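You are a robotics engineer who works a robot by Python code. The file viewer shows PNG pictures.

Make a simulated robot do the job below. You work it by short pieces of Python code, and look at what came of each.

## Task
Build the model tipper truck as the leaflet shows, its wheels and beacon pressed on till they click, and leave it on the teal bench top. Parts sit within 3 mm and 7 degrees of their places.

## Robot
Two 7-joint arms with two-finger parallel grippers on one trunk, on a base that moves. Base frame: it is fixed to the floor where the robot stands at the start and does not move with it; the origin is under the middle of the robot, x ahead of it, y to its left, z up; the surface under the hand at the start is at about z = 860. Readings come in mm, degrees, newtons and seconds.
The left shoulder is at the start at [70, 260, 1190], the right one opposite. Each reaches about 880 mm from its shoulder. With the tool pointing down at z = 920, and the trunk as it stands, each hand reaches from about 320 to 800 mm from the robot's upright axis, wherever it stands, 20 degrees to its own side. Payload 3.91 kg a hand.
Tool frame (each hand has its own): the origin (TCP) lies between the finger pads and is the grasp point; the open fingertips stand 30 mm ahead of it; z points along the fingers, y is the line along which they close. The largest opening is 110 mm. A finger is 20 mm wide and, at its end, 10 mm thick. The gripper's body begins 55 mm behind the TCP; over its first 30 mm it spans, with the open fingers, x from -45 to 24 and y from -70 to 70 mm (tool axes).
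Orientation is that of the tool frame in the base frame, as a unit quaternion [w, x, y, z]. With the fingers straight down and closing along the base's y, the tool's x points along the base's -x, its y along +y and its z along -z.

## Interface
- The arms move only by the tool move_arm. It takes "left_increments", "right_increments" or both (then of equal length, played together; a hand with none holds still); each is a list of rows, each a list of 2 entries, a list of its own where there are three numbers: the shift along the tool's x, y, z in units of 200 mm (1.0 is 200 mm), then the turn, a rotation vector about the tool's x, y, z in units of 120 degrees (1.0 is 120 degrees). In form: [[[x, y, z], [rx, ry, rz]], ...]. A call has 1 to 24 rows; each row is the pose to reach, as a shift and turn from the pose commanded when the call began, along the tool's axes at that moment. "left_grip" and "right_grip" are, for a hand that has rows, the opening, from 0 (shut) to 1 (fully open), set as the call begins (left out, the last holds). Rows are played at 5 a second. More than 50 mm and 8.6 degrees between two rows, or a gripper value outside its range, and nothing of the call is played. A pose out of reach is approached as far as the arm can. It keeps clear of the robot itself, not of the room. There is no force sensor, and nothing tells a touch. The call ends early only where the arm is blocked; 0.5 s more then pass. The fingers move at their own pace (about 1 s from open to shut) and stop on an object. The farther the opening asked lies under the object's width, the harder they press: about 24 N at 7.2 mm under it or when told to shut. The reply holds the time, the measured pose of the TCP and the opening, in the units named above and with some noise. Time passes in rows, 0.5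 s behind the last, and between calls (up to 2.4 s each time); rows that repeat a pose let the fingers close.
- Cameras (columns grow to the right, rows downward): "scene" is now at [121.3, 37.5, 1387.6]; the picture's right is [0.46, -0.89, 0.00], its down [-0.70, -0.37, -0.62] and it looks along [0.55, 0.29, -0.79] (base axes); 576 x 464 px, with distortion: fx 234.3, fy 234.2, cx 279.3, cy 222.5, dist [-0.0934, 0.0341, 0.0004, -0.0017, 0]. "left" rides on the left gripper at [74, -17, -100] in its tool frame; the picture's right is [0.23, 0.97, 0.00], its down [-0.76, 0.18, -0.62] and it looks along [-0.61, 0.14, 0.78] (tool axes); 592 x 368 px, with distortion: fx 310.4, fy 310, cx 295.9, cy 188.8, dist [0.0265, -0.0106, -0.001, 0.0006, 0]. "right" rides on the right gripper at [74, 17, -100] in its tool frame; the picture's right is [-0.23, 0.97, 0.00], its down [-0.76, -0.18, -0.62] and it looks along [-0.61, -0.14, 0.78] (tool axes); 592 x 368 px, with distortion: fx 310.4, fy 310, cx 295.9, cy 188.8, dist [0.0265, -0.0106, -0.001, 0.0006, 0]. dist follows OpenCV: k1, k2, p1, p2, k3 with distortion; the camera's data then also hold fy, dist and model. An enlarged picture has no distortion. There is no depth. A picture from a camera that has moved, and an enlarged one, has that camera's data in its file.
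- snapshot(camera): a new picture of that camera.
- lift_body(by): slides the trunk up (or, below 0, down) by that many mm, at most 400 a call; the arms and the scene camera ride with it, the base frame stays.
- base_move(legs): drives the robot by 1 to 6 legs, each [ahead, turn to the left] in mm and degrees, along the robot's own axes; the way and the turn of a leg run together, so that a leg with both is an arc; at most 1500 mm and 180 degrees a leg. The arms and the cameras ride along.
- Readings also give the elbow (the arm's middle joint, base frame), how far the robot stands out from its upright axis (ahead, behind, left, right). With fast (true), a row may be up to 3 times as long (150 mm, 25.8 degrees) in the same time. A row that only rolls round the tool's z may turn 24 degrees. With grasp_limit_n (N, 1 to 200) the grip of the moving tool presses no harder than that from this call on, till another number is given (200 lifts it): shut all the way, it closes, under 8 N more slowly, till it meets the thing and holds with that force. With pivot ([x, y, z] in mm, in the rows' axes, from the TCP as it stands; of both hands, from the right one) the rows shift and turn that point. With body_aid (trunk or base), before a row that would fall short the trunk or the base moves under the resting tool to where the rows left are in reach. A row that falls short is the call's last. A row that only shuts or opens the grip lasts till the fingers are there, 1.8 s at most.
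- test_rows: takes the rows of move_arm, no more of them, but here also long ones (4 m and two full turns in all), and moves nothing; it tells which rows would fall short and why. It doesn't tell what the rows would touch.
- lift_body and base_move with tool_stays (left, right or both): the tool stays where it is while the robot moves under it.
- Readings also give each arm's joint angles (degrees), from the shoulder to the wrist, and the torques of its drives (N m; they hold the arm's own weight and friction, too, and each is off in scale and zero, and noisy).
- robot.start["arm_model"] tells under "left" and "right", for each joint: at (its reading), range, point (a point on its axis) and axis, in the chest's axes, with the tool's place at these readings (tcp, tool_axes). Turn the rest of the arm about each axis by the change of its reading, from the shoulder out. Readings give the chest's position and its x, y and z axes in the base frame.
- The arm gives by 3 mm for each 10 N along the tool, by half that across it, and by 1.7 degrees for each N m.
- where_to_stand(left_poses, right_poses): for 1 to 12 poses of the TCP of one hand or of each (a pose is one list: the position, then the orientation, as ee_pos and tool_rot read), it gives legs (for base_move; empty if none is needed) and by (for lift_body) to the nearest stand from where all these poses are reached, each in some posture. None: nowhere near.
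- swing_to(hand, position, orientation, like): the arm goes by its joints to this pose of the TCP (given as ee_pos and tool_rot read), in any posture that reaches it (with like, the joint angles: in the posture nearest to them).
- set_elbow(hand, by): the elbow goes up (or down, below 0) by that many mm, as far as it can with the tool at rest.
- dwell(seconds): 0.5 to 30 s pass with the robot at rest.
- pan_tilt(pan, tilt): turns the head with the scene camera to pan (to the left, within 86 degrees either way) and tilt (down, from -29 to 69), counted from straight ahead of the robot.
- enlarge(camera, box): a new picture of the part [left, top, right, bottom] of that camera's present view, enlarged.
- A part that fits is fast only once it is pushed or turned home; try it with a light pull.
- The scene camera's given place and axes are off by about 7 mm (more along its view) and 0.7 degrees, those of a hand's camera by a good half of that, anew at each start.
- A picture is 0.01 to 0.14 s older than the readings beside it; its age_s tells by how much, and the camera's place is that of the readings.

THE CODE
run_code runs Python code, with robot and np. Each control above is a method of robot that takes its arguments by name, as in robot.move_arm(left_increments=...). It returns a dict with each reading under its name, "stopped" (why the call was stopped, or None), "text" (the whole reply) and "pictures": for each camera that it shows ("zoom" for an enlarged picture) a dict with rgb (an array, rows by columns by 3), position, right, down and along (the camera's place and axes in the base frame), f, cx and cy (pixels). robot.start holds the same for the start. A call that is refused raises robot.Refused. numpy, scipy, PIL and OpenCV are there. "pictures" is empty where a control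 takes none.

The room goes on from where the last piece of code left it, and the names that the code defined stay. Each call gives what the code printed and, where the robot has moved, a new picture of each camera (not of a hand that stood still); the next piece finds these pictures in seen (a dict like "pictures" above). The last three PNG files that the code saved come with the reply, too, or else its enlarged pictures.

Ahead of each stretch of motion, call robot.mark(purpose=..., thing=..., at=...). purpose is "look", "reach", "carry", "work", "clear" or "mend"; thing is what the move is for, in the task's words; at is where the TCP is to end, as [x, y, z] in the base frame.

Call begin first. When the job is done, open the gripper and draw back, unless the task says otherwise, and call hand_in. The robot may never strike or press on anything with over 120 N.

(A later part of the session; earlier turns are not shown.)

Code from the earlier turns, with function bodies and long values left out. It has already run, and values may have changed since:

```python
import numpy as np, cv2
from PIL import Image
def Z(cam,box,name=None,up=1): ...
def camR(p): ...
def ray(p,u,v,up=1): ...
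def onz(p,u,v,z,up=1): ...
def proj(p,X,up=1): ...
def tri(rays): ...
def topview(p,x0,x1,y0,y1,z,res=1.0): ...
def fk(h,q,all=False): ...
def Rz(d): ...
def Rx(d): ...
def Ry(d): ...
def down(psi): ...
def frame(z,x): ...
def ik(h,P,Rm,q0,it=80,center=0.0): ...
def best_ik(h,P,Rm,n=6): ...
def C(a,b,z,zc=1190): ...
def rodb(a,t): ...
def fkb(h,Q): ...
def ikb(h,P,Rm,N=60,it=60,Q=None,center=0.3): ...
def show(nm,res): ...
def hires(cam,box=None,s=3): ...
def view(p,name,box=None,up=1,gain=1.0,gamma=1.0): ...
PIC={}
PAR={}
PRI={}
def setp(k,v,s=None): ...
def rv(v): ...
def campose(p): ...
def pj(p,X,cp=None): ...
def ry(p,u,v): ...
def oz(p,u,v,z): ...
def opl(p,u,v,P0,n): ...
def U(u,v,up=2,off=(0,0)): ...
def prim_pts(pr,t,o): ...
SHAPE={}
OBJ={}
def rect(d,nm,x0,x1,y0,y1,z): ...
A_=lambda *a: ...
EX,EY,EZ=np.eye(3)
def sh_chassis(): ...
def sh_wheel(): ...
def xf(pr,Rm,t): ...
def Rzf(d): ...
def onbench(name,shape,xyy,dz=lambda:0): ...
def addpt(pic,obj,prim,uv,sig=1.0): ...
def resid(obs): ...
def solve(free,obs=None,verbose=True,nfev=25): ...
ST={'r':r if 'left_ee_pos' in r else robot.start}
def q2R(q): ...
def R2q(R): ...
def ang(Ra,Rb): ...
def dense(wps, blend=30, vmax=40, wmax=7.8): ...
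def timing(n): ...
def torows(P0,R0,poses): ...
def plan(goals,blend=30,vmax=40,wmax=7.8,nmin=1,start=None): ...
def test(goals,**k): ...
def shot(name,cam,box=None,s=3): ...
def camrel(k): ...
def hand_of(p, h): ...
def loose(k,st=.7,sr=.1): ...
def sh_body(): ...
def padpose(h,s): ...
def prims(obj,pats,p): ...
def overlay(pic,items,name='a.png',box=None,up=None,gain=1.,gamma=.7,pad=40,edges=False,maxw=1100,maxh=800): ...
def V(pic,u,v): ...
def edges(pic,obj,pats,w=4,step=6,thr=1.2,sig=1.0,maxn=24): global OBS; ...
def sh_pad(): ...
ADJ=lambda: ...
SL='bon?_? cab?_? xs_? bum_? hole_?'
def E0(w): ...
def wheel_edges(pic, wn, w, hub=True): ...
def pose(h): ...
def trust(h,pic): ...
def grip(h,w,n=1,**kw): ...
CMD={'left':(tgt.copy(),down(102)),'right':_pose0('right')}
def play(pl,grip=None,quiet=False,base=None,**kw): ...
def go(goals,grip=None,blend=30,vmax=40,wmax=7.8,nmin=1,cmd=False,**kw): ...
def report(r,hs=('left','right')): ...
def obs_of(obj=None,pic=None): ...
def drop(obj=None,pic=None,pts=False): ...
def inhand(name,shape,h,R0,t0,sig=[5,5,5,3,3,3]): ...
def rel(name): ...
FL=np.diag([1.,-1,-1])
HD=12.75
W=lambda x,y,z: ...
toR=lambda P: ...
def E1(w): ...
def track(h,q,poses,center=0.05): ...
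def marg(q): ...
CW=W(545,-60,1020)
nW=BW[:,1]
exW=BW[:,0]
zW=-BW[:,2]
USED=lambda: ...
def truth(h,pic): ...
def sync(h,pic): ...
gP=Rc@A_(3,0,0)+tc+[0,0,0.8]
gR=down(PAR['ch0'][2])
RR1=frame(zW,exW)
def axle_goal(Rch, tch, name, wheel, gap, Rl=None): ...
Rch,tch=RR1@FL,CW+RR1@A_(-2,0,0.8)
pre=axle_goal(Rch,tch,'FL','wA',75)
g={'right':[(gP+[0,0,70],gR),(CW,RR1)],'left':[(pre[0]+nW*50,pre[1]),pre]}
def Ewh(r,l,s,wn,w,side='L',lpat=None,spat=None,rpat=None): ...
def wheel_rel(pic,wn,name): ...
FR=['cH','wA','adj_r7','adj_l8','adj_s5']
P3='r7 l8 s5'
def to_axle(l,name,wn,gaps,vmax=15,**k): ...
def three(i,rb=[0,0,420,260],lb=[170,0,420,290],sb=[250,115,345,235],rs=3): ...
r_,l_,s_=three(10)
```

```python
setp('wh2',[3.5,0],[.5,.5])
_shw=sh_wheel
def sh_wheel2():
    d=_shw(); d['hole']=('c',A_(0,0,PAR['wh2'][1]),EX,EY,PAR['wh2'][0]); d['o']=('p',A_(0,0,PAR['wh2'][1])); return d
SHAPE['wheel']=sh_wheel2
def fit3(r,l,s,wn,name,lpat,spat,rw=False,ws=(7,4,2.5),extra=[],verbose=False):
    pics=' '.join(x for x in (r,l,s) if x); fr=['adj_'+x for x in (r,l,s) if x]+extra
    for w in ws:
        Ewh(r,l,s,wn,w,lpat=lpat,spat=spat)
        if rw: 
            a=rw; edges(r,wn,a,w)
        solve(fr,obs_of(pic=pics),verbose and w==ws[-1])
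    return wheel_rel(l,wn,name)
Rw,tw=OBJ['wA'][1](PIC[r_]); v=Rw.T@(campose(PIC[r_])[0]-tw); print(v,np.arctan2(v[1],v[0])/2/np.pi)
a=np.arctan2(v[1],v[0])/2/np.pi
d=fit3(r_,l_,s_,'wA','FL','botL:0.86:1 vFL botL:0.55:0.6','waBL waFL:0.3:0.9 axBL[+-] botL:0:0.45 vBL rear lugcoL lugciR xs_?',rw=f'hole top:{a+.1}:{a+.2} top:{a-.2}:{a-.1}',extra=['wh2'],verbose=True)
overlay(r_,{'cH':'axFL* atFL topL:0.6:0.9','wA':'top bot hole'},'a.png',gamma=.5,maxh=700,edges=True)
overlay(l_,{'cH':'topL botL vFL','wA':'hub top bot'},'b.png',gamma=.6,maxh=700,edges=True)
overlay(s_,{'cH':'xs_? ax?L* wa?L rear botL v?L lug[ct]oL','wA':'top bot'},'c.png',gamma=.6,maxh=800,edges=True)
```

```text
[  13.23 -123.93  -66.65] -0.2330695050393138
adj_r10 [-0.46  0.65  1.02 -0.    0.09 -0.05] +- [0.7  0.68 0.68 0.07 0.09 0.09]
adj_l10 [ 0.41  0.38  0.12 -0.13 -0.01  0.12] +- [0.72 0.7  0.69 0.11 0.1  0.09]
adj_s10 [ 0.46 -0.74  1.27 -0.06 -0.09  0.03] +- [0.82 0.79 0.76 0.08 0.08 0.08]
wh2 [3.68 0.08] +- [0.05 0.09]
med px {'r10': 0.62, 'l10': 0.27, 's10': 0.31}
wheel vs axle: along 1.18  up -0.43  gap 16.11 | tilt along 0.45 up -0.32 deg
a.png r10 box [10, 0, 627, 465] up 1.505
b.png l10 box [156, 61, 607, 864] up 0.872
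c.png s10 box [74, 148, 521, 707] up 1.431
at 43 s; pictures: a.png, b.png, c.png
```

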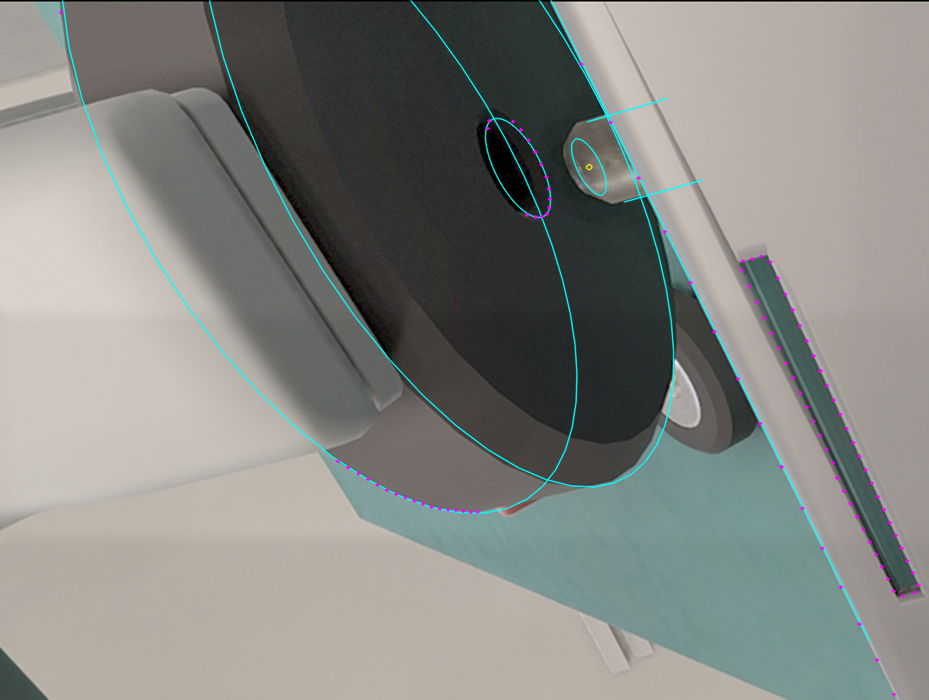

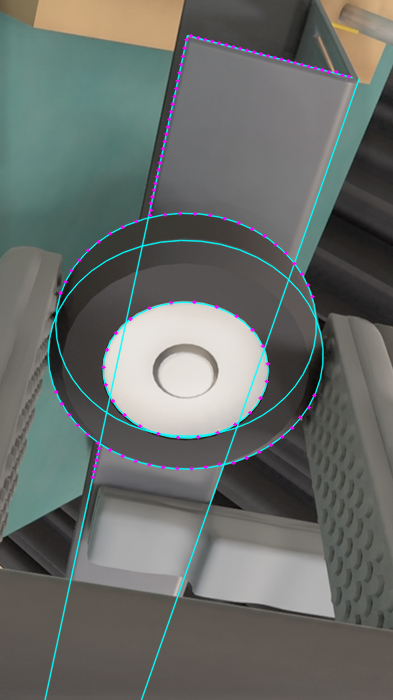

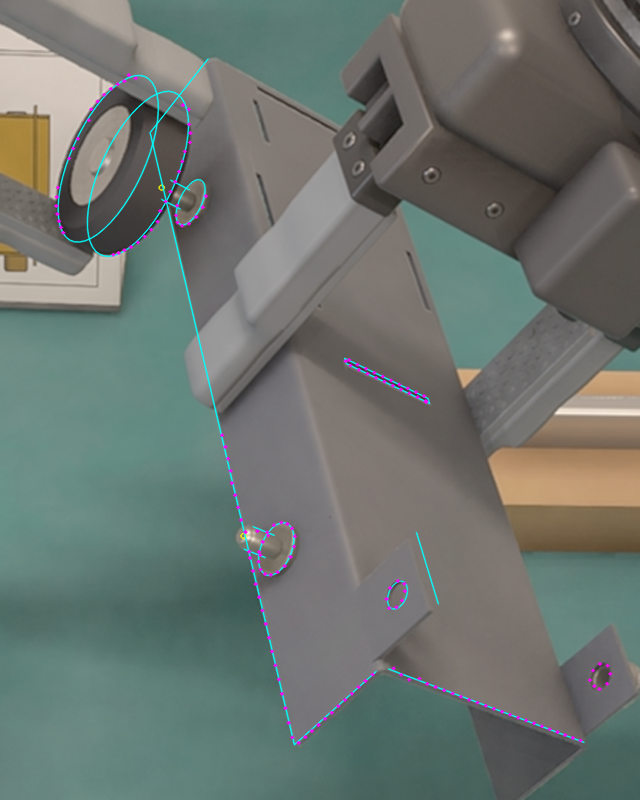

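```python
robot.mark(purpose='work',thing='wheel',at=axle_goal(*OBJ['cH'][1](PIC[l_]),'FL','wA',0)[0].tolist())
sync('left',l_); Rc,tc=OBJ['cH'][1](PIC[l_]); AX=(Rc,tc)
pl={'left':[axle_goal(Rc,tc,'FL','wA',g) for g in [15,14,12.5,10.5,8,5,2,-1,-3]]}
play(pl,base={'left':CMD['left']}); print(ST['r']['right_joint torques'],ST['r']['right_ee_pos'])
r_,l_,s_=three(11,rb=[0,0,420,240],lb=[190,0,390,240])
LP='botL:0.86:1 vFL botL:0.55:0.6'; SP='waBL axBL[+-] botL:0:0.45 vBL rear lugcoL lugciR xs_?'
for x,y in zip((r_,l_,s_),('r10','l10','s10')): PAR['adj_'+x][:]=PAR['adj_'+y]
d=fit3(r_,l_,s_,'wA','FL',LP,SP,rw=f'top:{a+.1}:{a+.2}',ws=(12,7,4,2.5),verbose=True)
overlay(r_,{'cH':'axFL* atFL topL:0.6:0.9 cabL_?','wA':'top bot hole'},'a.png',gamma=.5,maxh=600,edges=True)
overlay(l_,{'cH':'topL botL vFL','wA':'hub top bot'},'b.png',gamma=.6,maxh=600,edges=True)
overlay(s_,{'cH':'xs_? ax?L* wa?L rear botL v?L lug[ct]oL','wA':'top bot'},'c.png',gamma=.6,maxh=700,edges=True)
```

```text
l10 true-cmd [-0.31  2.19  0.28] [-0.12 -0.07 -0.31] true-ee [-0.44  1.46 -2.19]
left [ 617.4  363.  1043.2] z [0.292, -0.76, -0.581] psi 20.8 w 49.2 q [103, 27, -113, 92, -17, 20, -1] el [345, 700, 1256]
  miss left [-0.69 -0.08  3.17] [ 0.03 -0.07  0.23] tq [21.89, -3.34, 9.76, -0.46, 2.14, 0.2, -0.1]
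[23.31, -1.47, 14.23, -1.59, 2.23, 0.36, 0.02] [574.1, 274.9, 1021.0]
adj_r11 [-0.24 -0.01  1.33  0.11  0.09  0.06] +- [0.7  0.69 0.68 0.07 0.09 0.1 ]
adj_l11 [ 0.62  1.2   0.41  0.01 -0.04  0.05] +- [0.72 0.69 0.71 0.11 0.1  0.09]
adj_s11 [ 0.52 -1.25  1.41 -0.08 -0.04  0.02] +- [0.83 0.8  0.77 0.08 0.08 0.09]
med px {'r11': 0.66, 'l11': 0.19, 's11': 0.2}
wheel vs axle: along -0.11  up -0.00  gap 0.53 | tilt along -0.76 up -0.01 deg
a.png r11 box [156, 0, 660, 465] up 1.290
b.png l11 box [81, 78, 566, 715] up 0.942
c.png s11 box [108, 149, 523, 707] up 1.254
at 45 s; pictures: scene, left, a.png, b.png, c.png
```

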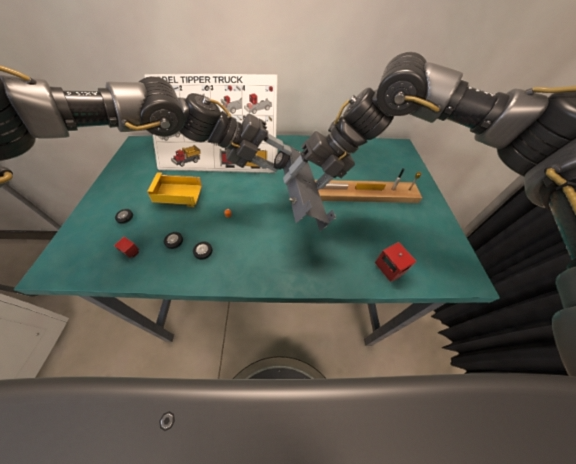

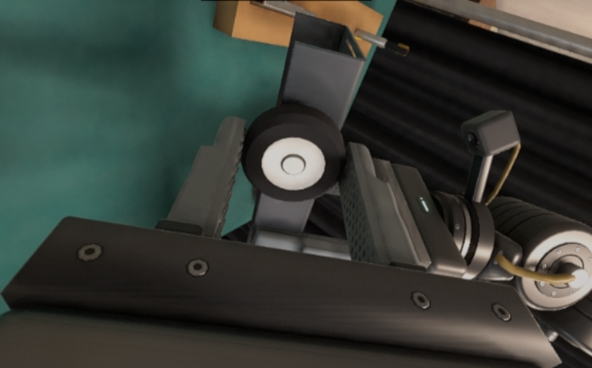

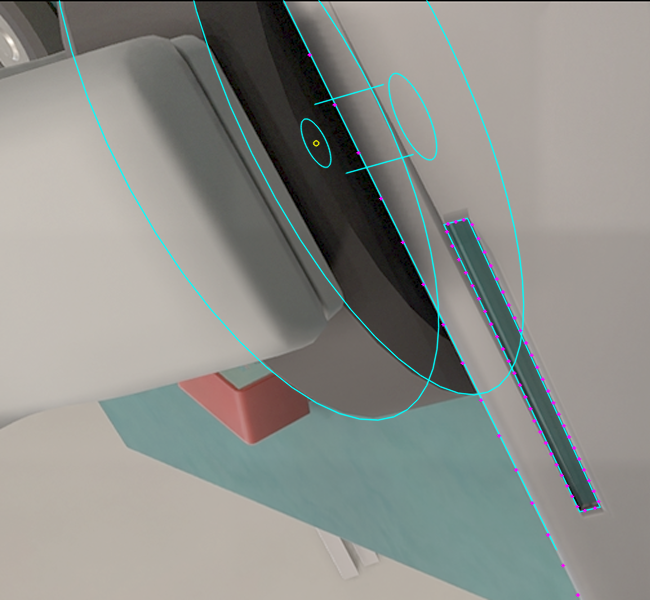

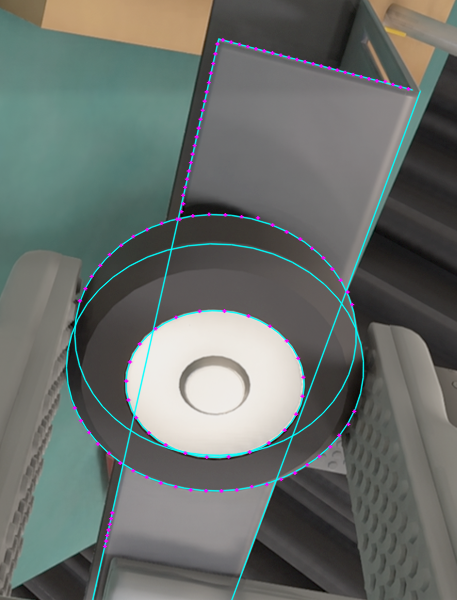

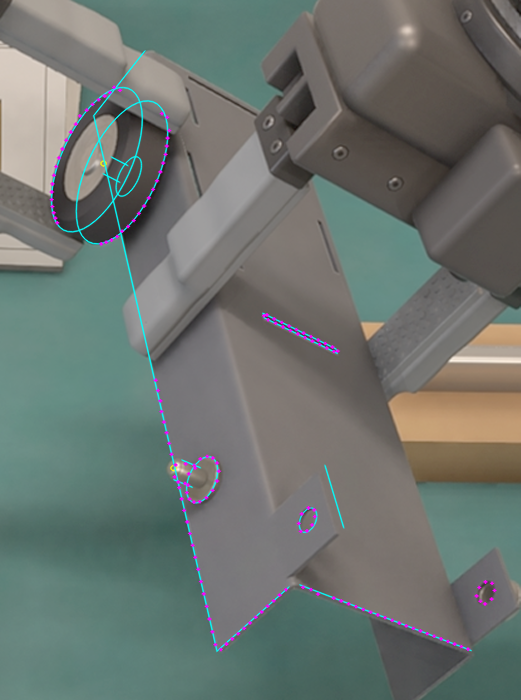

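```python
def push(name,wn,gaps):
    r=play({'left':[axle_goal(*AX,name,wn,g) for g in gaps]},base={'left':CMD['left']}); print('   right',r['right_ee_pos'],r['right_joint torques'],r['right_grip_width'])
def seed(new,old):
    for x,y in zip(new,old):
        if x and 'adj_'+x in PAR and 'adj_'+y in PAR: PAR['adj_'+x][:]=PAR['adj_'+y]
push('FL','wA',[-6,-9,-12,-13])
r_,l_,s_=three(12,rb=[0,0,420,240],lb=[190,0,390,240]); seed((r_,l_,s_),('r11','l11','s11'))
d=fit3(r_,l_,s_,'wA','FL',LP,SP,rw=f'top:{a+.1}:{a+.2}',ws=(12,7,4,2.5),verbose=True)
overlay(r_,{'cH':'topL:0.6:0.9 cabL_?','wA':'top bot'},'a.png',gamma=.5,maxh=500)
overlay(l_,{'cH':'topL botL vFL','wA':'hub top bot'},'b.png',gamma=.6,maxh=500)
overlay(s_,{'cH':'xs_? axBL* waBL rear botL v?L lug[ct]oL','wA':'top bot'},'c.png',gamma=.6,maxh=600)
```

```text
left [ 620.6  360.  1037.6] z [0.292, -0.76, -0.581] psi 20.8 w 49.3 q [102, 26, -113, 91, -16, 20, -1] el [347, 696, 1256]
  miss left [-0.45  4.48  3.41] [ 0.03 -0.07  0.23] tq [20.03, -7.05, 8.86, 0.65, 2.02, 0.2, -0.04]
   right [575.9, 273.0, 1016.9] [25.89, -5.04, 18.01, 0.2, 4.37, 1.02, -0.61] 69.9
adj_r12 [ 0.63 -1.29  0.95 -0.01 -0.01  0.13] +- [0.71 0.7  0.68 0.07 0.09 0.1 ]
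adj_l12 [ 1.42  0.91 -1.02 -0.12  0.11 -0.01] +- [0.72 0.7  0.71 0.11 0.1  0.09]
adj_s12 [ 0.64  0.48 -0.05  0.11 -0.08  0.02] +- [0.83 0.8  0.81 0.08 0.08 0.09]
med px {'r12': 1.27, 'l12': 0.27, 's12': 0.54}
wheel vs axle: along 0.33  up 1.34  gap 0.91 | tilt along -2.31 up 0.39 deg
a.png r12 box [139, 0, 660, 465] up 1.075
b.png l12 box [75, 77, 554, 715] up 0.784
c.png s12 box [119, 160, 523, 708] up 1.095
at 46 s; pictures: scene, left, a.png, b.png, c.png
```

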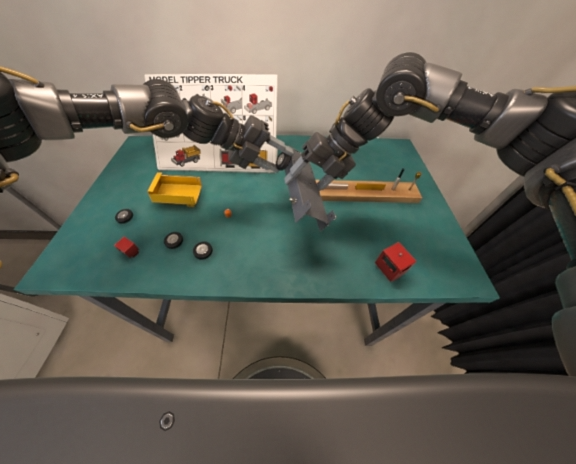

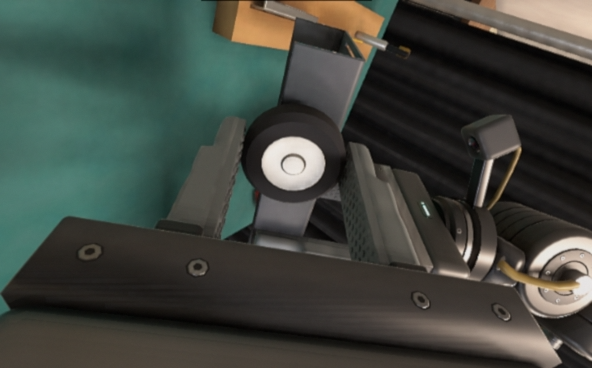

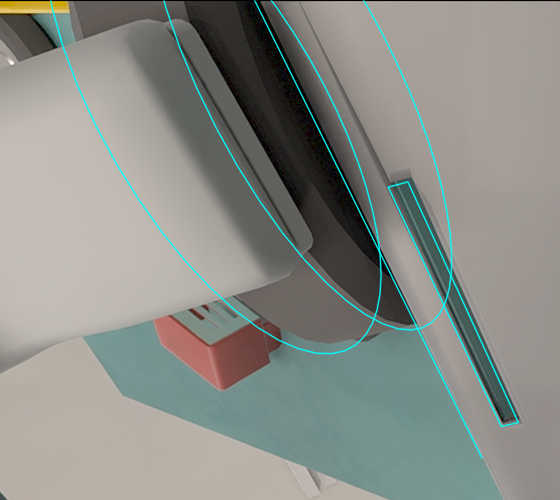

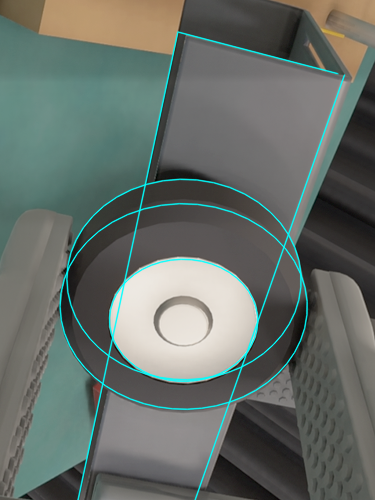

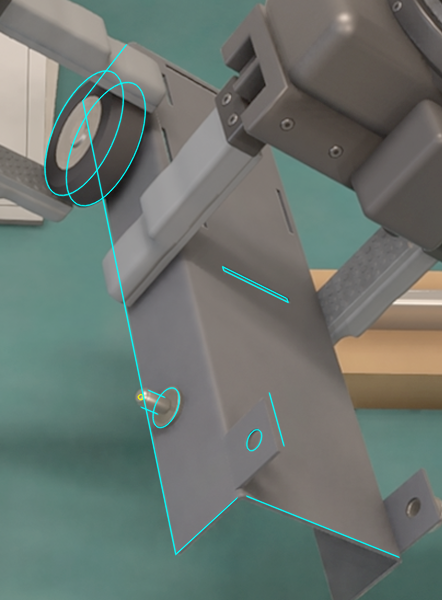

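```python
push('FL','wA',[-7,-2,1,4,5])
r_,l_,s_=three(13,rb=[0,0,420,240],lb=[190,0,390,240]); seed((r_,l_,s_),('r11','l11','s11'))
PRI['wA']=(PAR['wA'].copy(),A_(1,.3,1.5,.5,2,.01)); PRI['cH']=(PAR['cH'].copy(),A_(1,.5,1,1,1,1.5))
d=fit3(r_,l_,s_,'wA','FL',LP,SP,rw=f'top:{a+.1}:{a+.2}',ws=(12,7,4,2.5),verbose=True,extra=['wA','cH'])
overlay(r_,{'cH':'topL:0.6:0.9 cabL_?','wA':'top bot'},'a.png',gamma=.5,maxh=500)
overlay(l_,{'cH':'topL botL vFL','wA':'hub top bot'},'b.png',gamma=.6,maxh=500)
overlay(s_,{'cH':'xs_? axBL* waBL rear botL v?L lug[ct]oL','wA':'top bot'},'c.png',gamma=.6,maxh=600)
```

```text
left [ 616.9  366.8 1044. ] z [0.296, -0.755, -0.585] psi 21.1 w 49.0 q [103, 27, -113, 92, -18, 20, -1] el [341, 703, 1261]
  miss left [ 1.18 -2.32 -0.7 ] [0.32 0.04 0.61] tq [24.35, 1.09, 9.78, -1.52, 1.93, 0.48, -0.11]
   right [573.5, 279.3, 1022.7] [21.47, 0.95, 10.99, -3.26, 0.09, -0.35, 0.34] 69.8
adj_r13 [ 1.06 -0.25  1.17  0.22 -0.1   0.04] +- [0.71 0.69 0.68 0.08 0.1  0.1 ]
adj_l13 [ 1.02  0.59 -0.39  0.06  0.15 -0.16] +- [0.72 0.7  0.71 0.11 0.1  0.09]
adj_s13 [-0.31 -0.65  0.29  0.06 -0.01 -0.09] +- [0.83 0.8  0.79 0.08 0.08 0.09]
wA [-0.53 -0.04 31.36 -0.14  0.63  0.  ] +- [0.11 0.05 0.15 0.21 0.2  0.01]
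cH [-1.27  0.22 -0.19 -0.16 -0.3   0.13] +- [0.04 0.04 0.05 0.13 0.06 0.04]
med px {'r13': 0.8, 'l13': 0.15, 's13': 0.29}
wheel vs axle: along 0.23  up 1.58  gap 1.72 | tilt along -0.81 up 0.55 deg
a.png r13 box [140, 0, 661, 462] up 1.082
b.png l13 box [78, 75, 555, 715] up 0.781
c.png s13 box [101, 150, 518, 705] up 1.081
at 47 s; pictures: scene, right, left, a.png, b.png, c.png
```

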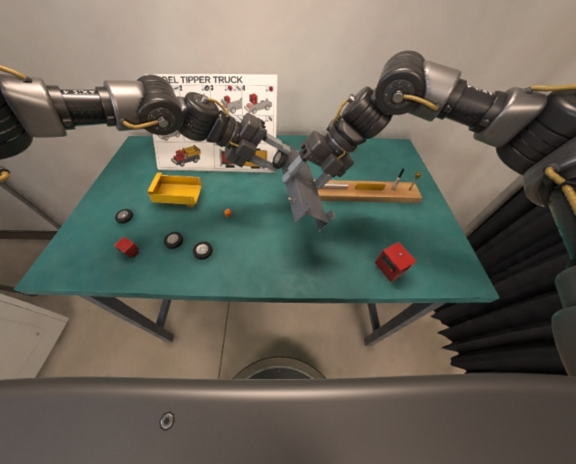

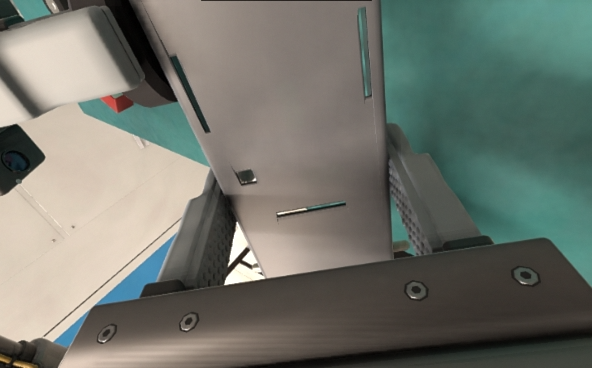

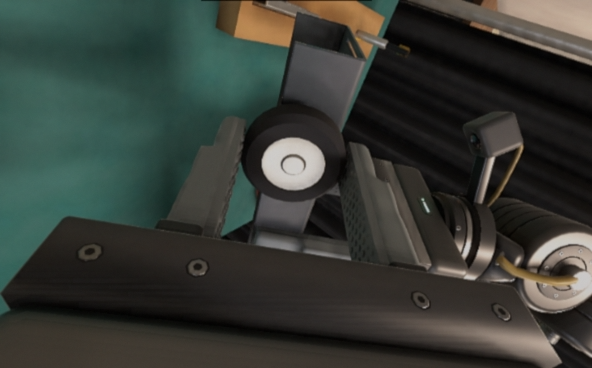

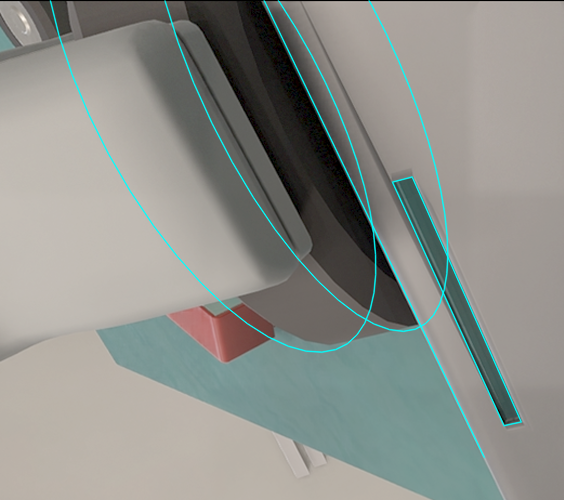

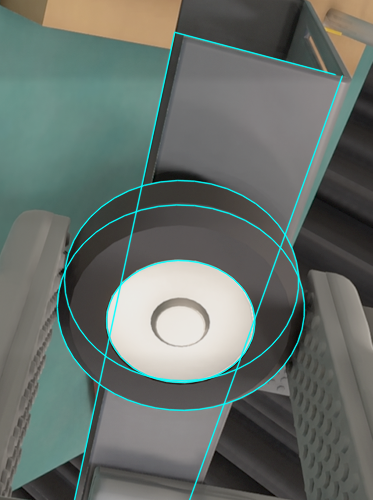

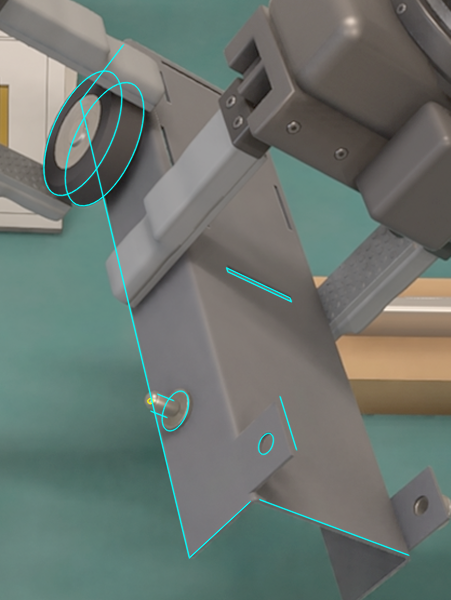

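```python
def strip(pics,box,name,up=1.,gamma=.5):
    ims=[]
    for k in pics:
        p=PIC[k]; ox,oy=int(round(p['cx']-PIC[pics[0]]['cx'])),int(round(p['cy']-PIC[pics[0]]['cy']))
        im=p['rgb'][max(0,box[1]+oy):box[3]+oy,box[0]+ox:box[2]+ox].astype(float); im=(255*(im/255)**gamma).astype(np.uint8)
        im=cv2.resize(im,(int((box[2]-box[0])*up),int((box[3]-box[1])*up)),interpolation=cv2.INTER_CUBIC).copy()
        for x in range(0,im.shape[1],50): im[::4,x]=(255,255,0)
        for y in range(0,im.shape[0],50): im[y,::4]=(255,255,0)
        ims.append(im)
    Image.fromarray(np.hstack(ims)).save(name)
strip(['r11','r12','r13'],[330,130,640,400],'a.png',1.5)
```

```text
at 47 s; pictures: a.png
```

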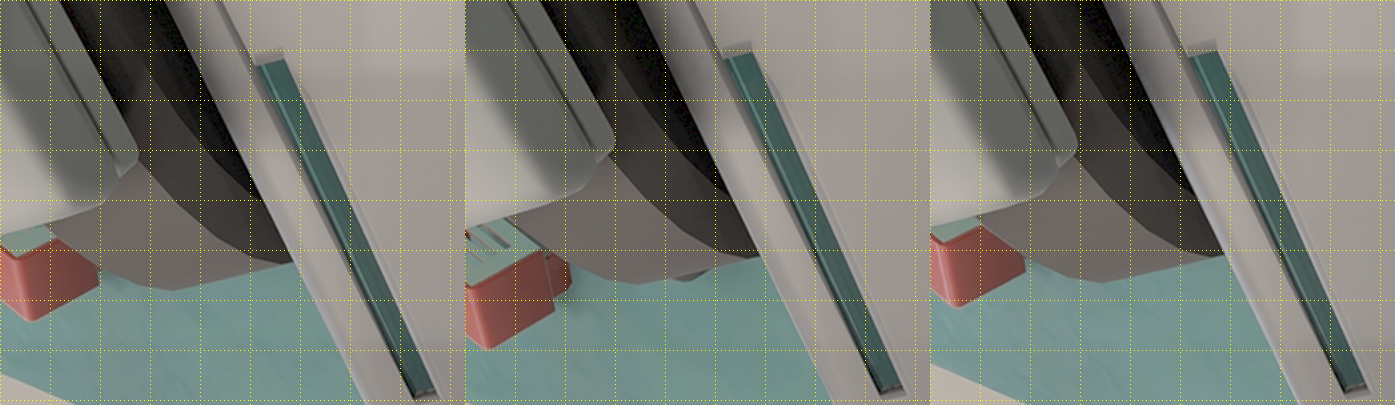

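```python
def flow(start,wps,blend=30,vmax=42,wmax=8,v0=12,k0=.7,v1=4,k1=.35):
    f,S=dense([start]+list(wps),blend,vmax,wmax); us=np.linspace(0,1,400); ps=[f(u) for u in us]
    ds=np.array([np.linalg.norm(b[0]-a[0]) for a,b in zip(ps,ps[1:])]); da=np.array([ang(a[1],b[1]) for a,b in zip(ps,ps[1:])])
    de=np.maximum(ds,da*2.5); s=np.cumsum(de)-de/2; L=de.sum()
    dt=np.maximum.reduce([ds/vmax,da/wmax,de/(v0+k0*s),de/(v1+k1*(L-s))])+1e-9; T=np.r_[0,np.cumsum(dt)]
    return (lambda x:f(np.interp(x*T[-1],T,us))),T[-1]
def fly(goals,grip=None,dry=False,nmin=1,opts={},**k):
    fs={h:flow(CMD[h],w,**{**k,**opts.get(h,{})}) for h,w in goals.items()}; n=max(nmin,int(np.ceil(max(v[1] for v in fs.values()))))
    pl={h:[f((i+1)/n) for i in range(n)] for h,(f,_) in fs.items()}
    idx=np.unique(np.linspace(0,n-1,min(24,n)).round().astype(int))
    tx=robot.test_rows(**{h+'_increments':torows(*CMD[h],[ps[i] for i in idx]) for h,ps in pl.items()})['text']; print(n,'rows:',tx)
    if dry: return pl
    if 'every row is in reach' not in tx: raise RuntimeError('not in reach')
    return play(pl,grip,base={h:CMD[h] for h in pl})
def release(h,w,to=None,n=2):
    return play({h:[to or CMD[h]]*n},{h:w},base={h:CMD[h]})
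PSI=HD+8
def fetch_wheel(wn,via):
    tgt=A_(*PAR[wn],PAR['zb'][0]+32.8); robot.mark(purpose='reach',thing='wheel',at=tgt.tolist())
    fly({'left':via+[(tgt+[0,0,70],down(PSI)),(tgt,down(PSI))]},grip={'left':82},v1=4,k1=.25); return tgt
robot.mark(purpose='clear',thing='wheel',at=axle_goal(*AX,'FL','wA',60)[0].tolist())
release('left',76,axle_goal(*AX,'FL','wA',0),3)
tgt=fetch_wheel('w1',[axle_goal(*AX,'FL','wA',70)])
p=shot('l14','left',[170,70,430,240],3); loose('l14',1.1,.12)
overlay('l14',{'w1':'hub top bot','left+':'tip','left-':'tip'},'a.png',maxh=450)
p=shot('r14','right',[0,0,420,240],3); loose('r14',1.1,.12)
view(p,'b.png',up=.7,gamma=.6)
```

```text
left [ 617.   363.  1043.1] z [0.283, -0.758, -0.588] psi 20.7 w 76.1 q [103, 26, -112, 91, -18, 21, -1] el [344, 697, 1254]
  miss left [-0.24 -1.88  1.48] [-0.07  0.51  0.21] tq [23.04, -0.61, 8.85, -1.89, 1.72, 0.07, -0.08]
16 rows: every row is in reach
left [412.8 507.5 894.3] z [-0.006, 0.001, -1.0] psi 21.1 w 82.0 q [108, 25, -125, 121, -59, 1, 9] el [340, 699, 1282]
  miss left [-2.07 -0.96  2.45] [0.05 0.36 0.34] tq [19.62, -1.31, 6.22, -0.12, 0.09, -0.13, -0.04]
a.png l14 box [74, 50, 662, 424] up 1.203
b.png (872, 500)
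at 52 s; pictures: scene, left, a.png, b.png
```

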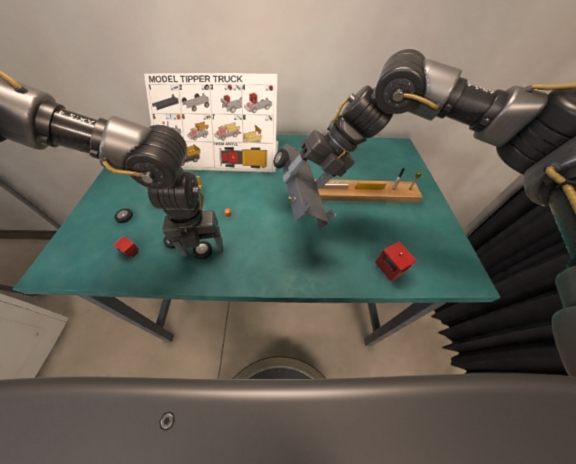

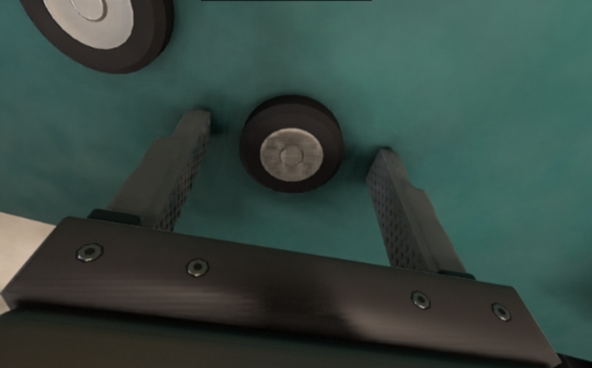

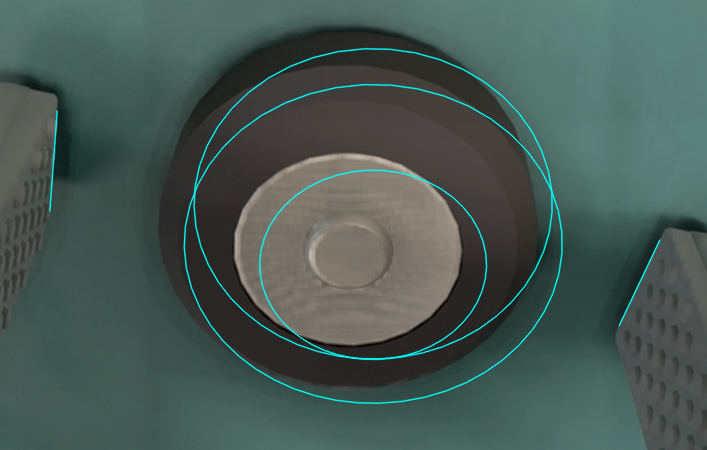

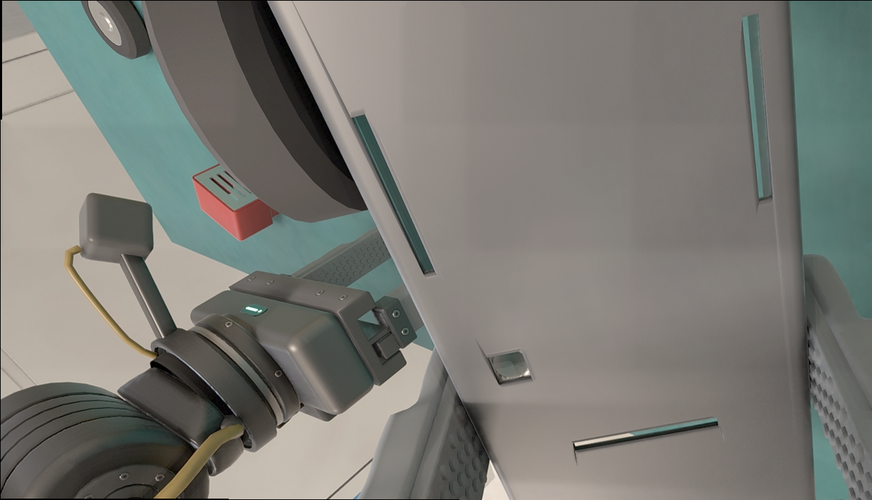

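```python
def wheel_in_tool(pic,name,init=(0,0,32.5),ws=(16,8,4,3)):
    inhand(name,'wheel','left',FL,init,[5,5,5,.3,.3,.01])
    # start from the hub: brightest blob near the expected place
    p=PIC[pic]; uv=pj(p,prims(name,'c',p)[('c',(0,1))][1])[0]; g=cv2.GaussianBlur(p['rgb'][...,0].astype(np.float32),(0,0),2)
    yy,xx=np.mgrid[:g.shape[0],:g.shape[1]]; k=p['f']/931; rr=np.hypot(xx-uv[0],yy-uv[1])
    lvl=np.median(g[rr<45*k]); dark=np.percentile(g[(rr>100*k)&(rr<140*k)],20)
    n,lab=cv2.connectedComponents(((g>dark+(lvl-dark)*.45)&(rr<135*k)).astype(np.uint8)); cnt=np.bincount(lab[rr<70*k]); cnt[0]=0; m=lab==cnt.argmax()
    pts=cv2.convexHull(np.stack([xx[m],yy[m]],1).astype(np.int32)); M=cv2.moments(pts); drop(name)
    addpt(pic,name,'c',(M['m10']/M['m00'],M['m01']/M['m00']),1); solve([name],obs_of(name),False); drop(name)
    for w in ws[1:]: wheel_edges(pic,name,w,hub=w>3.5); solve([name],obs_of(name),False)
    drop(name); wheel_edges(pic,name,3,hub=False); solve([name],obs_of(name),False)
    print(name,PAR[name])
wheel_in_tool('l14','wt')
def chassis_from(r,pat=None):
    drop('cH')
    for w in (8,4,2.5): edges(r,'cH',pat or 'cab?_? xs_? hole_? topL:0.45:0.7 topR:0.45:0.85',w); solve(['cH'],obs_of('cH'),False)
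    print('cH',PAR['cH'])
chassis_from('r14')
overlay('l14',{'wt':'hub top bot'},'a.png',maxh=400)
assert abs(PAR['wt'][0])<3.5 and 30<PAR['wt'][2]<34.5
grip('left',0)
PAR['wA'][:]=[PAR['wt'][0],0,PAR['wt'][2]-.4,0,0,0]
PAR['adj_r14'][:]=PAR['adj_r11']
AX=OBJ['cH'][1](PIC['r14']); pre=axle_goal(*AX,'BL','wA',72)
robot.mark(purpose='carry',thing='wheel',at=axle_goal(*AX,'BL','wA',0)[0].tolist())
fly({'left':[(tgt+[0,0,70],down(PSI)),(pre[0]+nW*25,pre[1]),pre]},v1=12,k1=.5)
r_,l_,s_=three(15,rb=[120,0,420,260],lb=[190,0,400,290],sb=[250,115,345,235]); seed((r_,),('r11',))
wheel_in_tool(l_,'wA')
overlay(l_,{'cH':'ax?L* wa?L topL botL v?L lug[ctfb]oL','wA':'hub top bot'},'b.png',gamma=.6,maxh=800)
overlay(s_,{'cH':'xs_? ax?L* wa?L rear botL v?L lug[ct]oL','wA':'top bot'},'c.png',gamma=.6,maxh=700)
```

```text
wt [ 2.55 -1.73 34.39 -0.11 -0.11  0.  ]
cH [-1.25  0.22 -0.23 -0.06 -0.44  0.13]
a.png l14 box [165, 33, 560, 412] up 1.055
left [414.  507.6 894.6] z [-0.009, 0.002, -1.0] psi 21.0 w 48.4 q [108, 25, -125, 121, -59, 1, 9] el [341, 694, 1282]
11 rows: every row is in reach
left [ 467.6  373.4 1085.7] z [0.284, -0.769, -0.573] psi 20.8 w 48.4 q [106, 43, -103, 125, -26, 6, 8] el [265, 777, 1267]
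  miss left [ 2.19 -0.07  2.57] [-0.01  0.43  0.09] tq [17.65, -2.35, 8.79, -1.35, 1.76, -0.2, -0.04]
wA [ 2.15  0.02 34.63 -0.11  0.23 -0.  ]
b.png l15 box [116, 0, 627, 616] up 1.299
c.png s15 box [0, 150, 519, 700] up 1.273
at 56 s; pictures: scene, left, a.png, b.png, c.png
```

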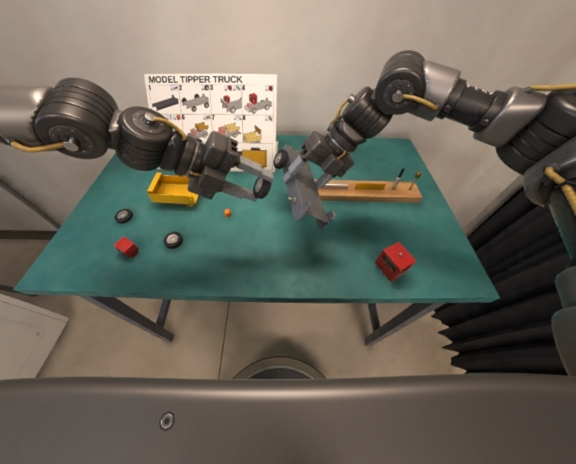

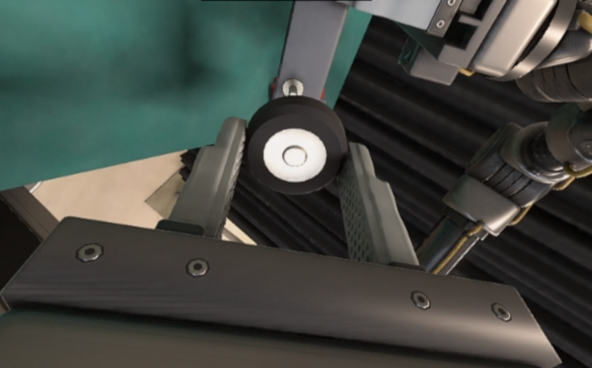

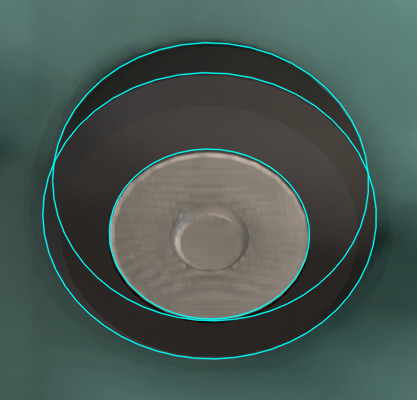

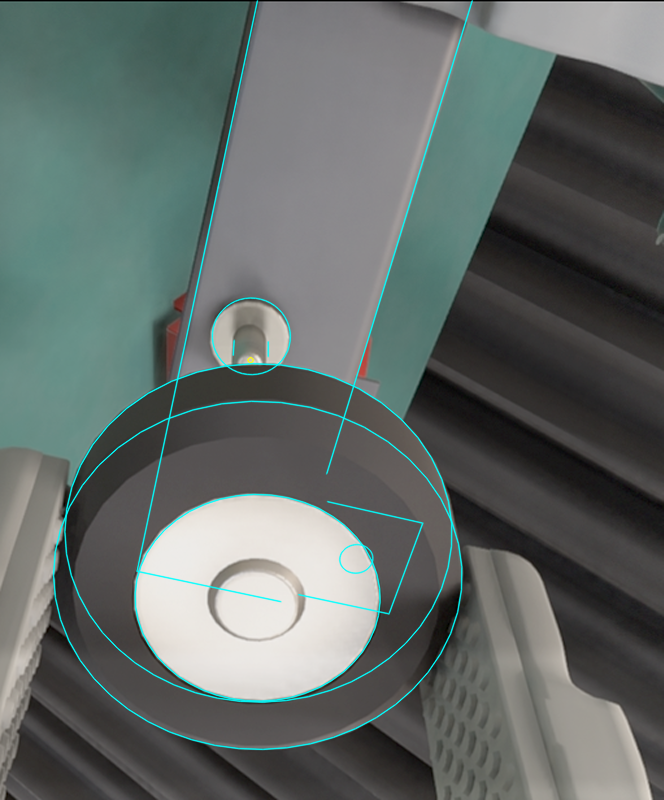

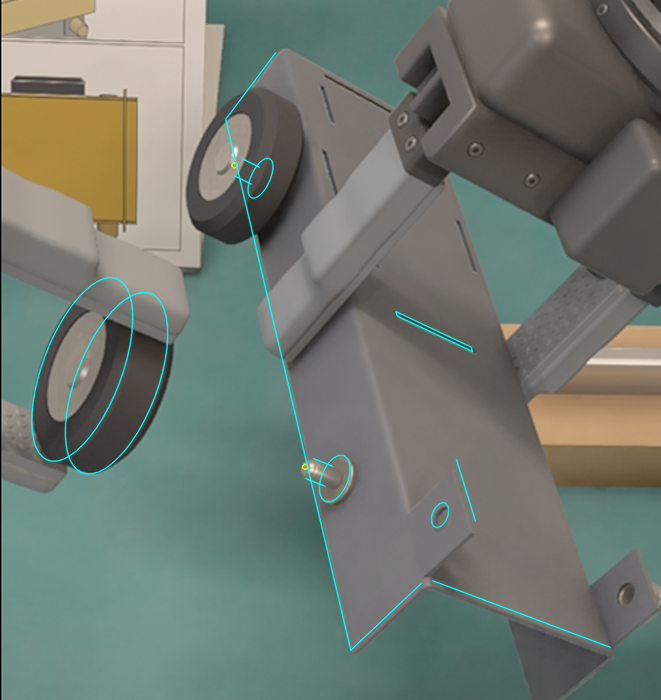

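```python
PRI['wA']=(np.r_[PAR['wA'][:3],0,0,0],A_(1,.3,1,.3,.3,.01)); drop('wA'); drop('cH'); PRI['cH']=(PAR['cH'].copy(),A_(1,.5,1,1,1,1.5))
RP='cab?_? xs_? hole_? topL:0.45:0.7 topR:0.45:0.85'
def fit3(r,l,s,wn,name,lpat,spat,rpat=None,ws=(6,4,2.5),extra=['wA','cH'],verbose=True):
    pics=' '.join(x for x in (r,l,s) if x); fr=['adj_'+x for x in (r,l,s) if x]+extra
    for w in ws:
        if r: edges(r,'cH',rpat or RP,w)
        edges(l,'cH',lpat,w); wheel_edges(l,wn,w,hub=False); edges(s,'cH',spat,max(2,w*.7)); wheel_edges(s,wn,max(2,w*.7),hub=False)
        solve(fr,obs_of(pic=pics),verbose and w==ws[-1])
    return wheel_rel(l,wn,name)
d=fit3(r_,l_,s_,'wA','BL','waBL:0.85:1.65 axBL[+-] botL:0.24:0.45 topL:0.15:0.4','waBL axBL[+-] botL:0:0.45 vBL rear lugcoL lugciR xs_?')
overlay(l_,{'cH':'axBL* waBL topL botL','wA':'hub top bot'},'a.png',gamma=.6,maxh=700,edges=True)
assert abs(d[0])<6 and abs(d[2])<6
to_axle(l_,'BL','wA',[45,15],vmax=12)
old=(r_,l_,s_); r_,l_,s_=three(16,rb=[120,0,420,260],lb=[190,0,400,290]); seed((r_,l_,s_),old)
overlay(l_,{'cH':'topL botL vBL lug[ctfb]oL','wA':'hub top bot'},'b.png',gamma=.6,maxh=800)
overlay(s_,{'cH':'xs_? axBL* waBL rear botL v?L lug[ct]oL','wA':'top bot'},'c.png',gamma=.6,maxh=700)
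```

```text
adj_r15 [ 0.23  1.25  1.2   0.26 -0.05 -0.06] +- [0.73 0.7  0.7  0.09 0.1  0.1 ]
adj_l15 [ 0.47  0.29  0.29  0.08  0.01 -0.11] +- [0.71 0.72 0.68 0.1  0.1  0.09]
adj_s15 [-0.4  -1.32  1.52 -0.08  0.03 -0.15] +- [0.8  0.78 0.79 0.08 0.08 0.08]
wA [ 2.32 -0.02 34.4   0.12  0.7  -0.  ] +- [0.1  0.05 0.16 0.22 0.22 0.01]
cH [-1.3   0.19 -0.16 -0.09 -0.32  0.16] +- [0.04 0.04 0.05 0.12 0.06 0.04]
med px {'r15': 0.76, 'l15': 0.14, 's15': 0.33}
wheel vs axle: along 1.54  up 1.61  gap 71.26 | tilt along -0.69 up 0.22 deg
a.png l15 box [116, 0, 627, 616] up 1.136
l15 true-cmd [ 1.44 -0.64  1.53] [0.06 0.44 0.22] true-ee [-0.75 -0.57 -1.04]
left [ 481.5  328.3 1052.5] z [0.277, -0.776, -0.567] psi 20.1 w 48.4 q [101, 36, -103, 122, -24, 0, 6] el [311, 743, 1244]
  miss left [-0.   -1.86  1.46] [-0.24 -0.07  0.09] tq [18.84, -1.41, 8.86, -0.78, 1.85, -0.14, -0.08]
b.png l16 box [116, 0, 627, 645] up 1.240
c.png s16 box [121, 148, 520, 703] up 1.261
at 57 s; pictures: scene, left, a.png, b.png, c.png
```

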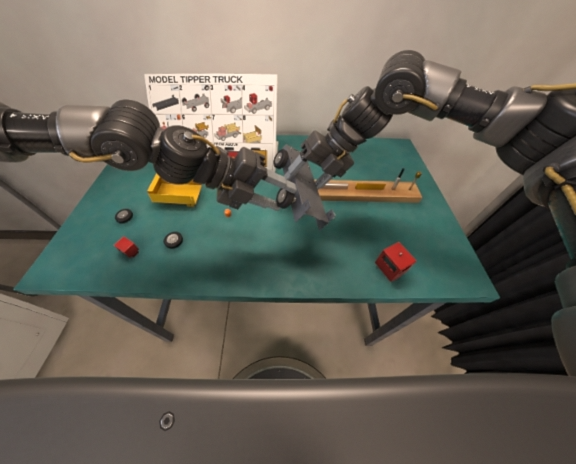

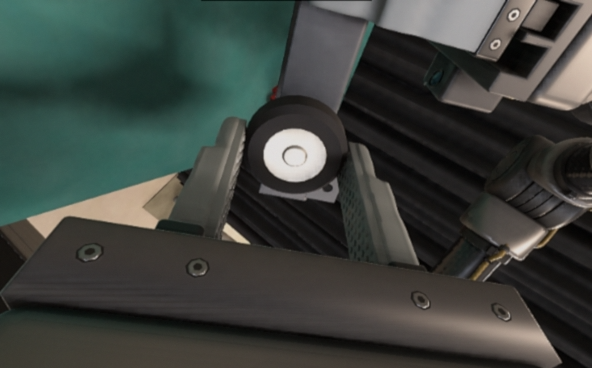

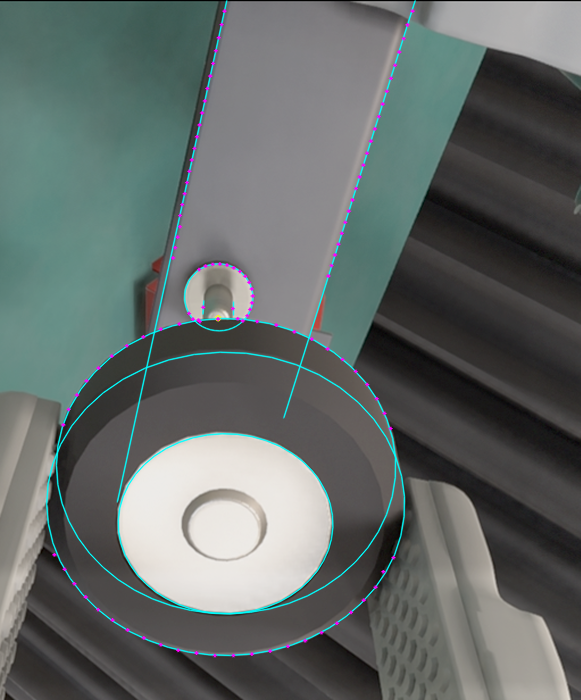

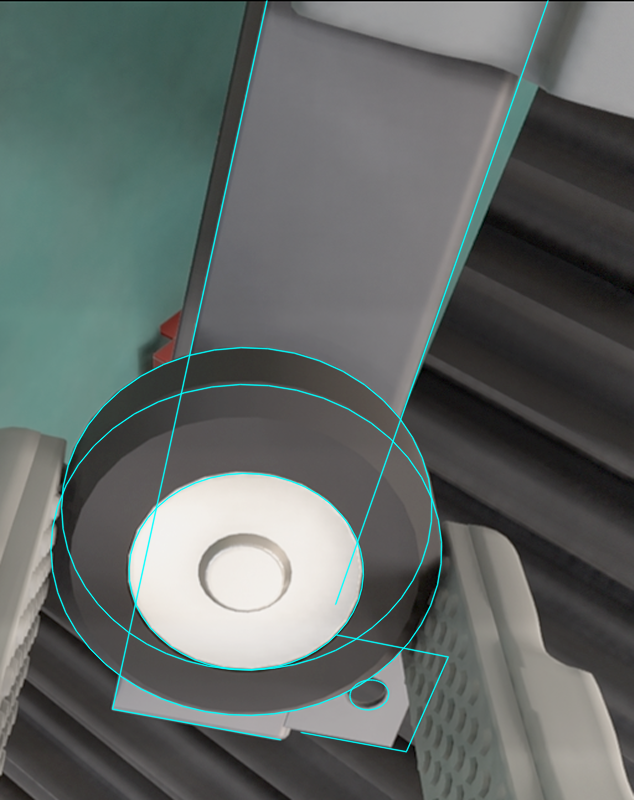

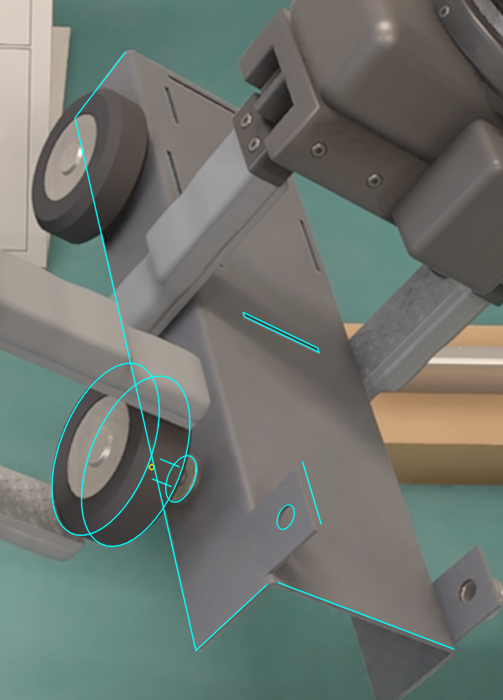

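```python
LPb='botL:0.25:0.42 botL:0:0.03 topL:0.14:0.32 vBL lugcoL:0.4:0.9 lugboL:0.1:0.7'; SPb='botL:0:0.13 vBL rear lugcoL lugciR xs_? vFL:0:0.7'
d=fit3(r_,l_,s_,'wA','BL',LPb,SPb,extra=[],ws=(5,3,2.5))
overlay(l_,{'cH':'topL botL vBL lug[cb]oL','wA':'top bot'},'a.png',gamma=.6,maxh=700,edges=True)
def press(l,name,wn='wA',deep=-11):
    global AX
    sync('left',l); AX=OBJ['cH'][1](PIC[l])
    robot.mark(purpose='work',thing='wheel',at=axle_goal(*AX,name,wn,0)[0].tolist())
    push(name,wn,[15,14,12.8,11.3,9.5,7,4,1,-2,-5,-8,deep,deep])
assert abs(d[0])<2.5 and abs(d[2])<2.5
press(l_,'BL')
old=(r_,l_,s_); r_,l_,s_=three(17,rb=[120,0,420,260],lb=[190,0,400,290]); seed((r_,l_,s_),old)
overlay(l_,{'cH':'topL botL vBL lug[ctfb]oL','wA':'hub top bot'},'b.png',gamma=.6,maxh=700)
view(PIC[s_],'c.png',box=[100,130,540,740],up=1.2,gamma=.6)
```

```text
adj_r16 [ 0.28  0.75  1.05  0.07 -0.06 -0.15] +- [0.72 0.69 0.69 0.08 0.09 0.09]
adj_l16 [ 0.53 -0.02  0.22  0.03  0.14 -0.04] +- [0.7  0.71 0.67 0.1  0.1  0.09]
adj_s16 [-0.43 -0.93  0.79  0.02  0.06  0.01] +- [0.8  0.78 0.78 0.08 0.08 0.09]
med px {'r16': 0.77, 'l16': 0.35, 's16': 0.27}
wheel vs axle: along -0.65  up 0.34  gap 14.44 | tilt along -0.06 up -0.43 deg
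a.png l16 box [116, 0, 627, 645] up 1.085
l16 true-cmd [-0.23 -1.25  0.08] [-0.31 -0.09  0.19] true-ee [-0.23  0.61 -1.38]
left [ 486.4  313.9 1040.6] z [0.282, -0.771, -0.571] psi 20.4 w 48.4 q [100, 33, -104, 121, -23, -2, 5] el [319, 733, 1242]
  miss left [-2.78  4.21  4.15] [ 0.08 -0.37  0.21] tq [16.85, -3.99, 7.67, -1.56, 1.85, -0.53, -0.04]
   right [576.2, 273.1, 1016.4] [24.82, -4.72, 17.39, -0.47, 3.8, 1.77, 0.6] 69.9
b.png l17 box [116, 0, 627, 690] up 1.014
c.png (528, 729)
at 60 s; pictures: scene, right, left, a.png, b.png, c.png
```

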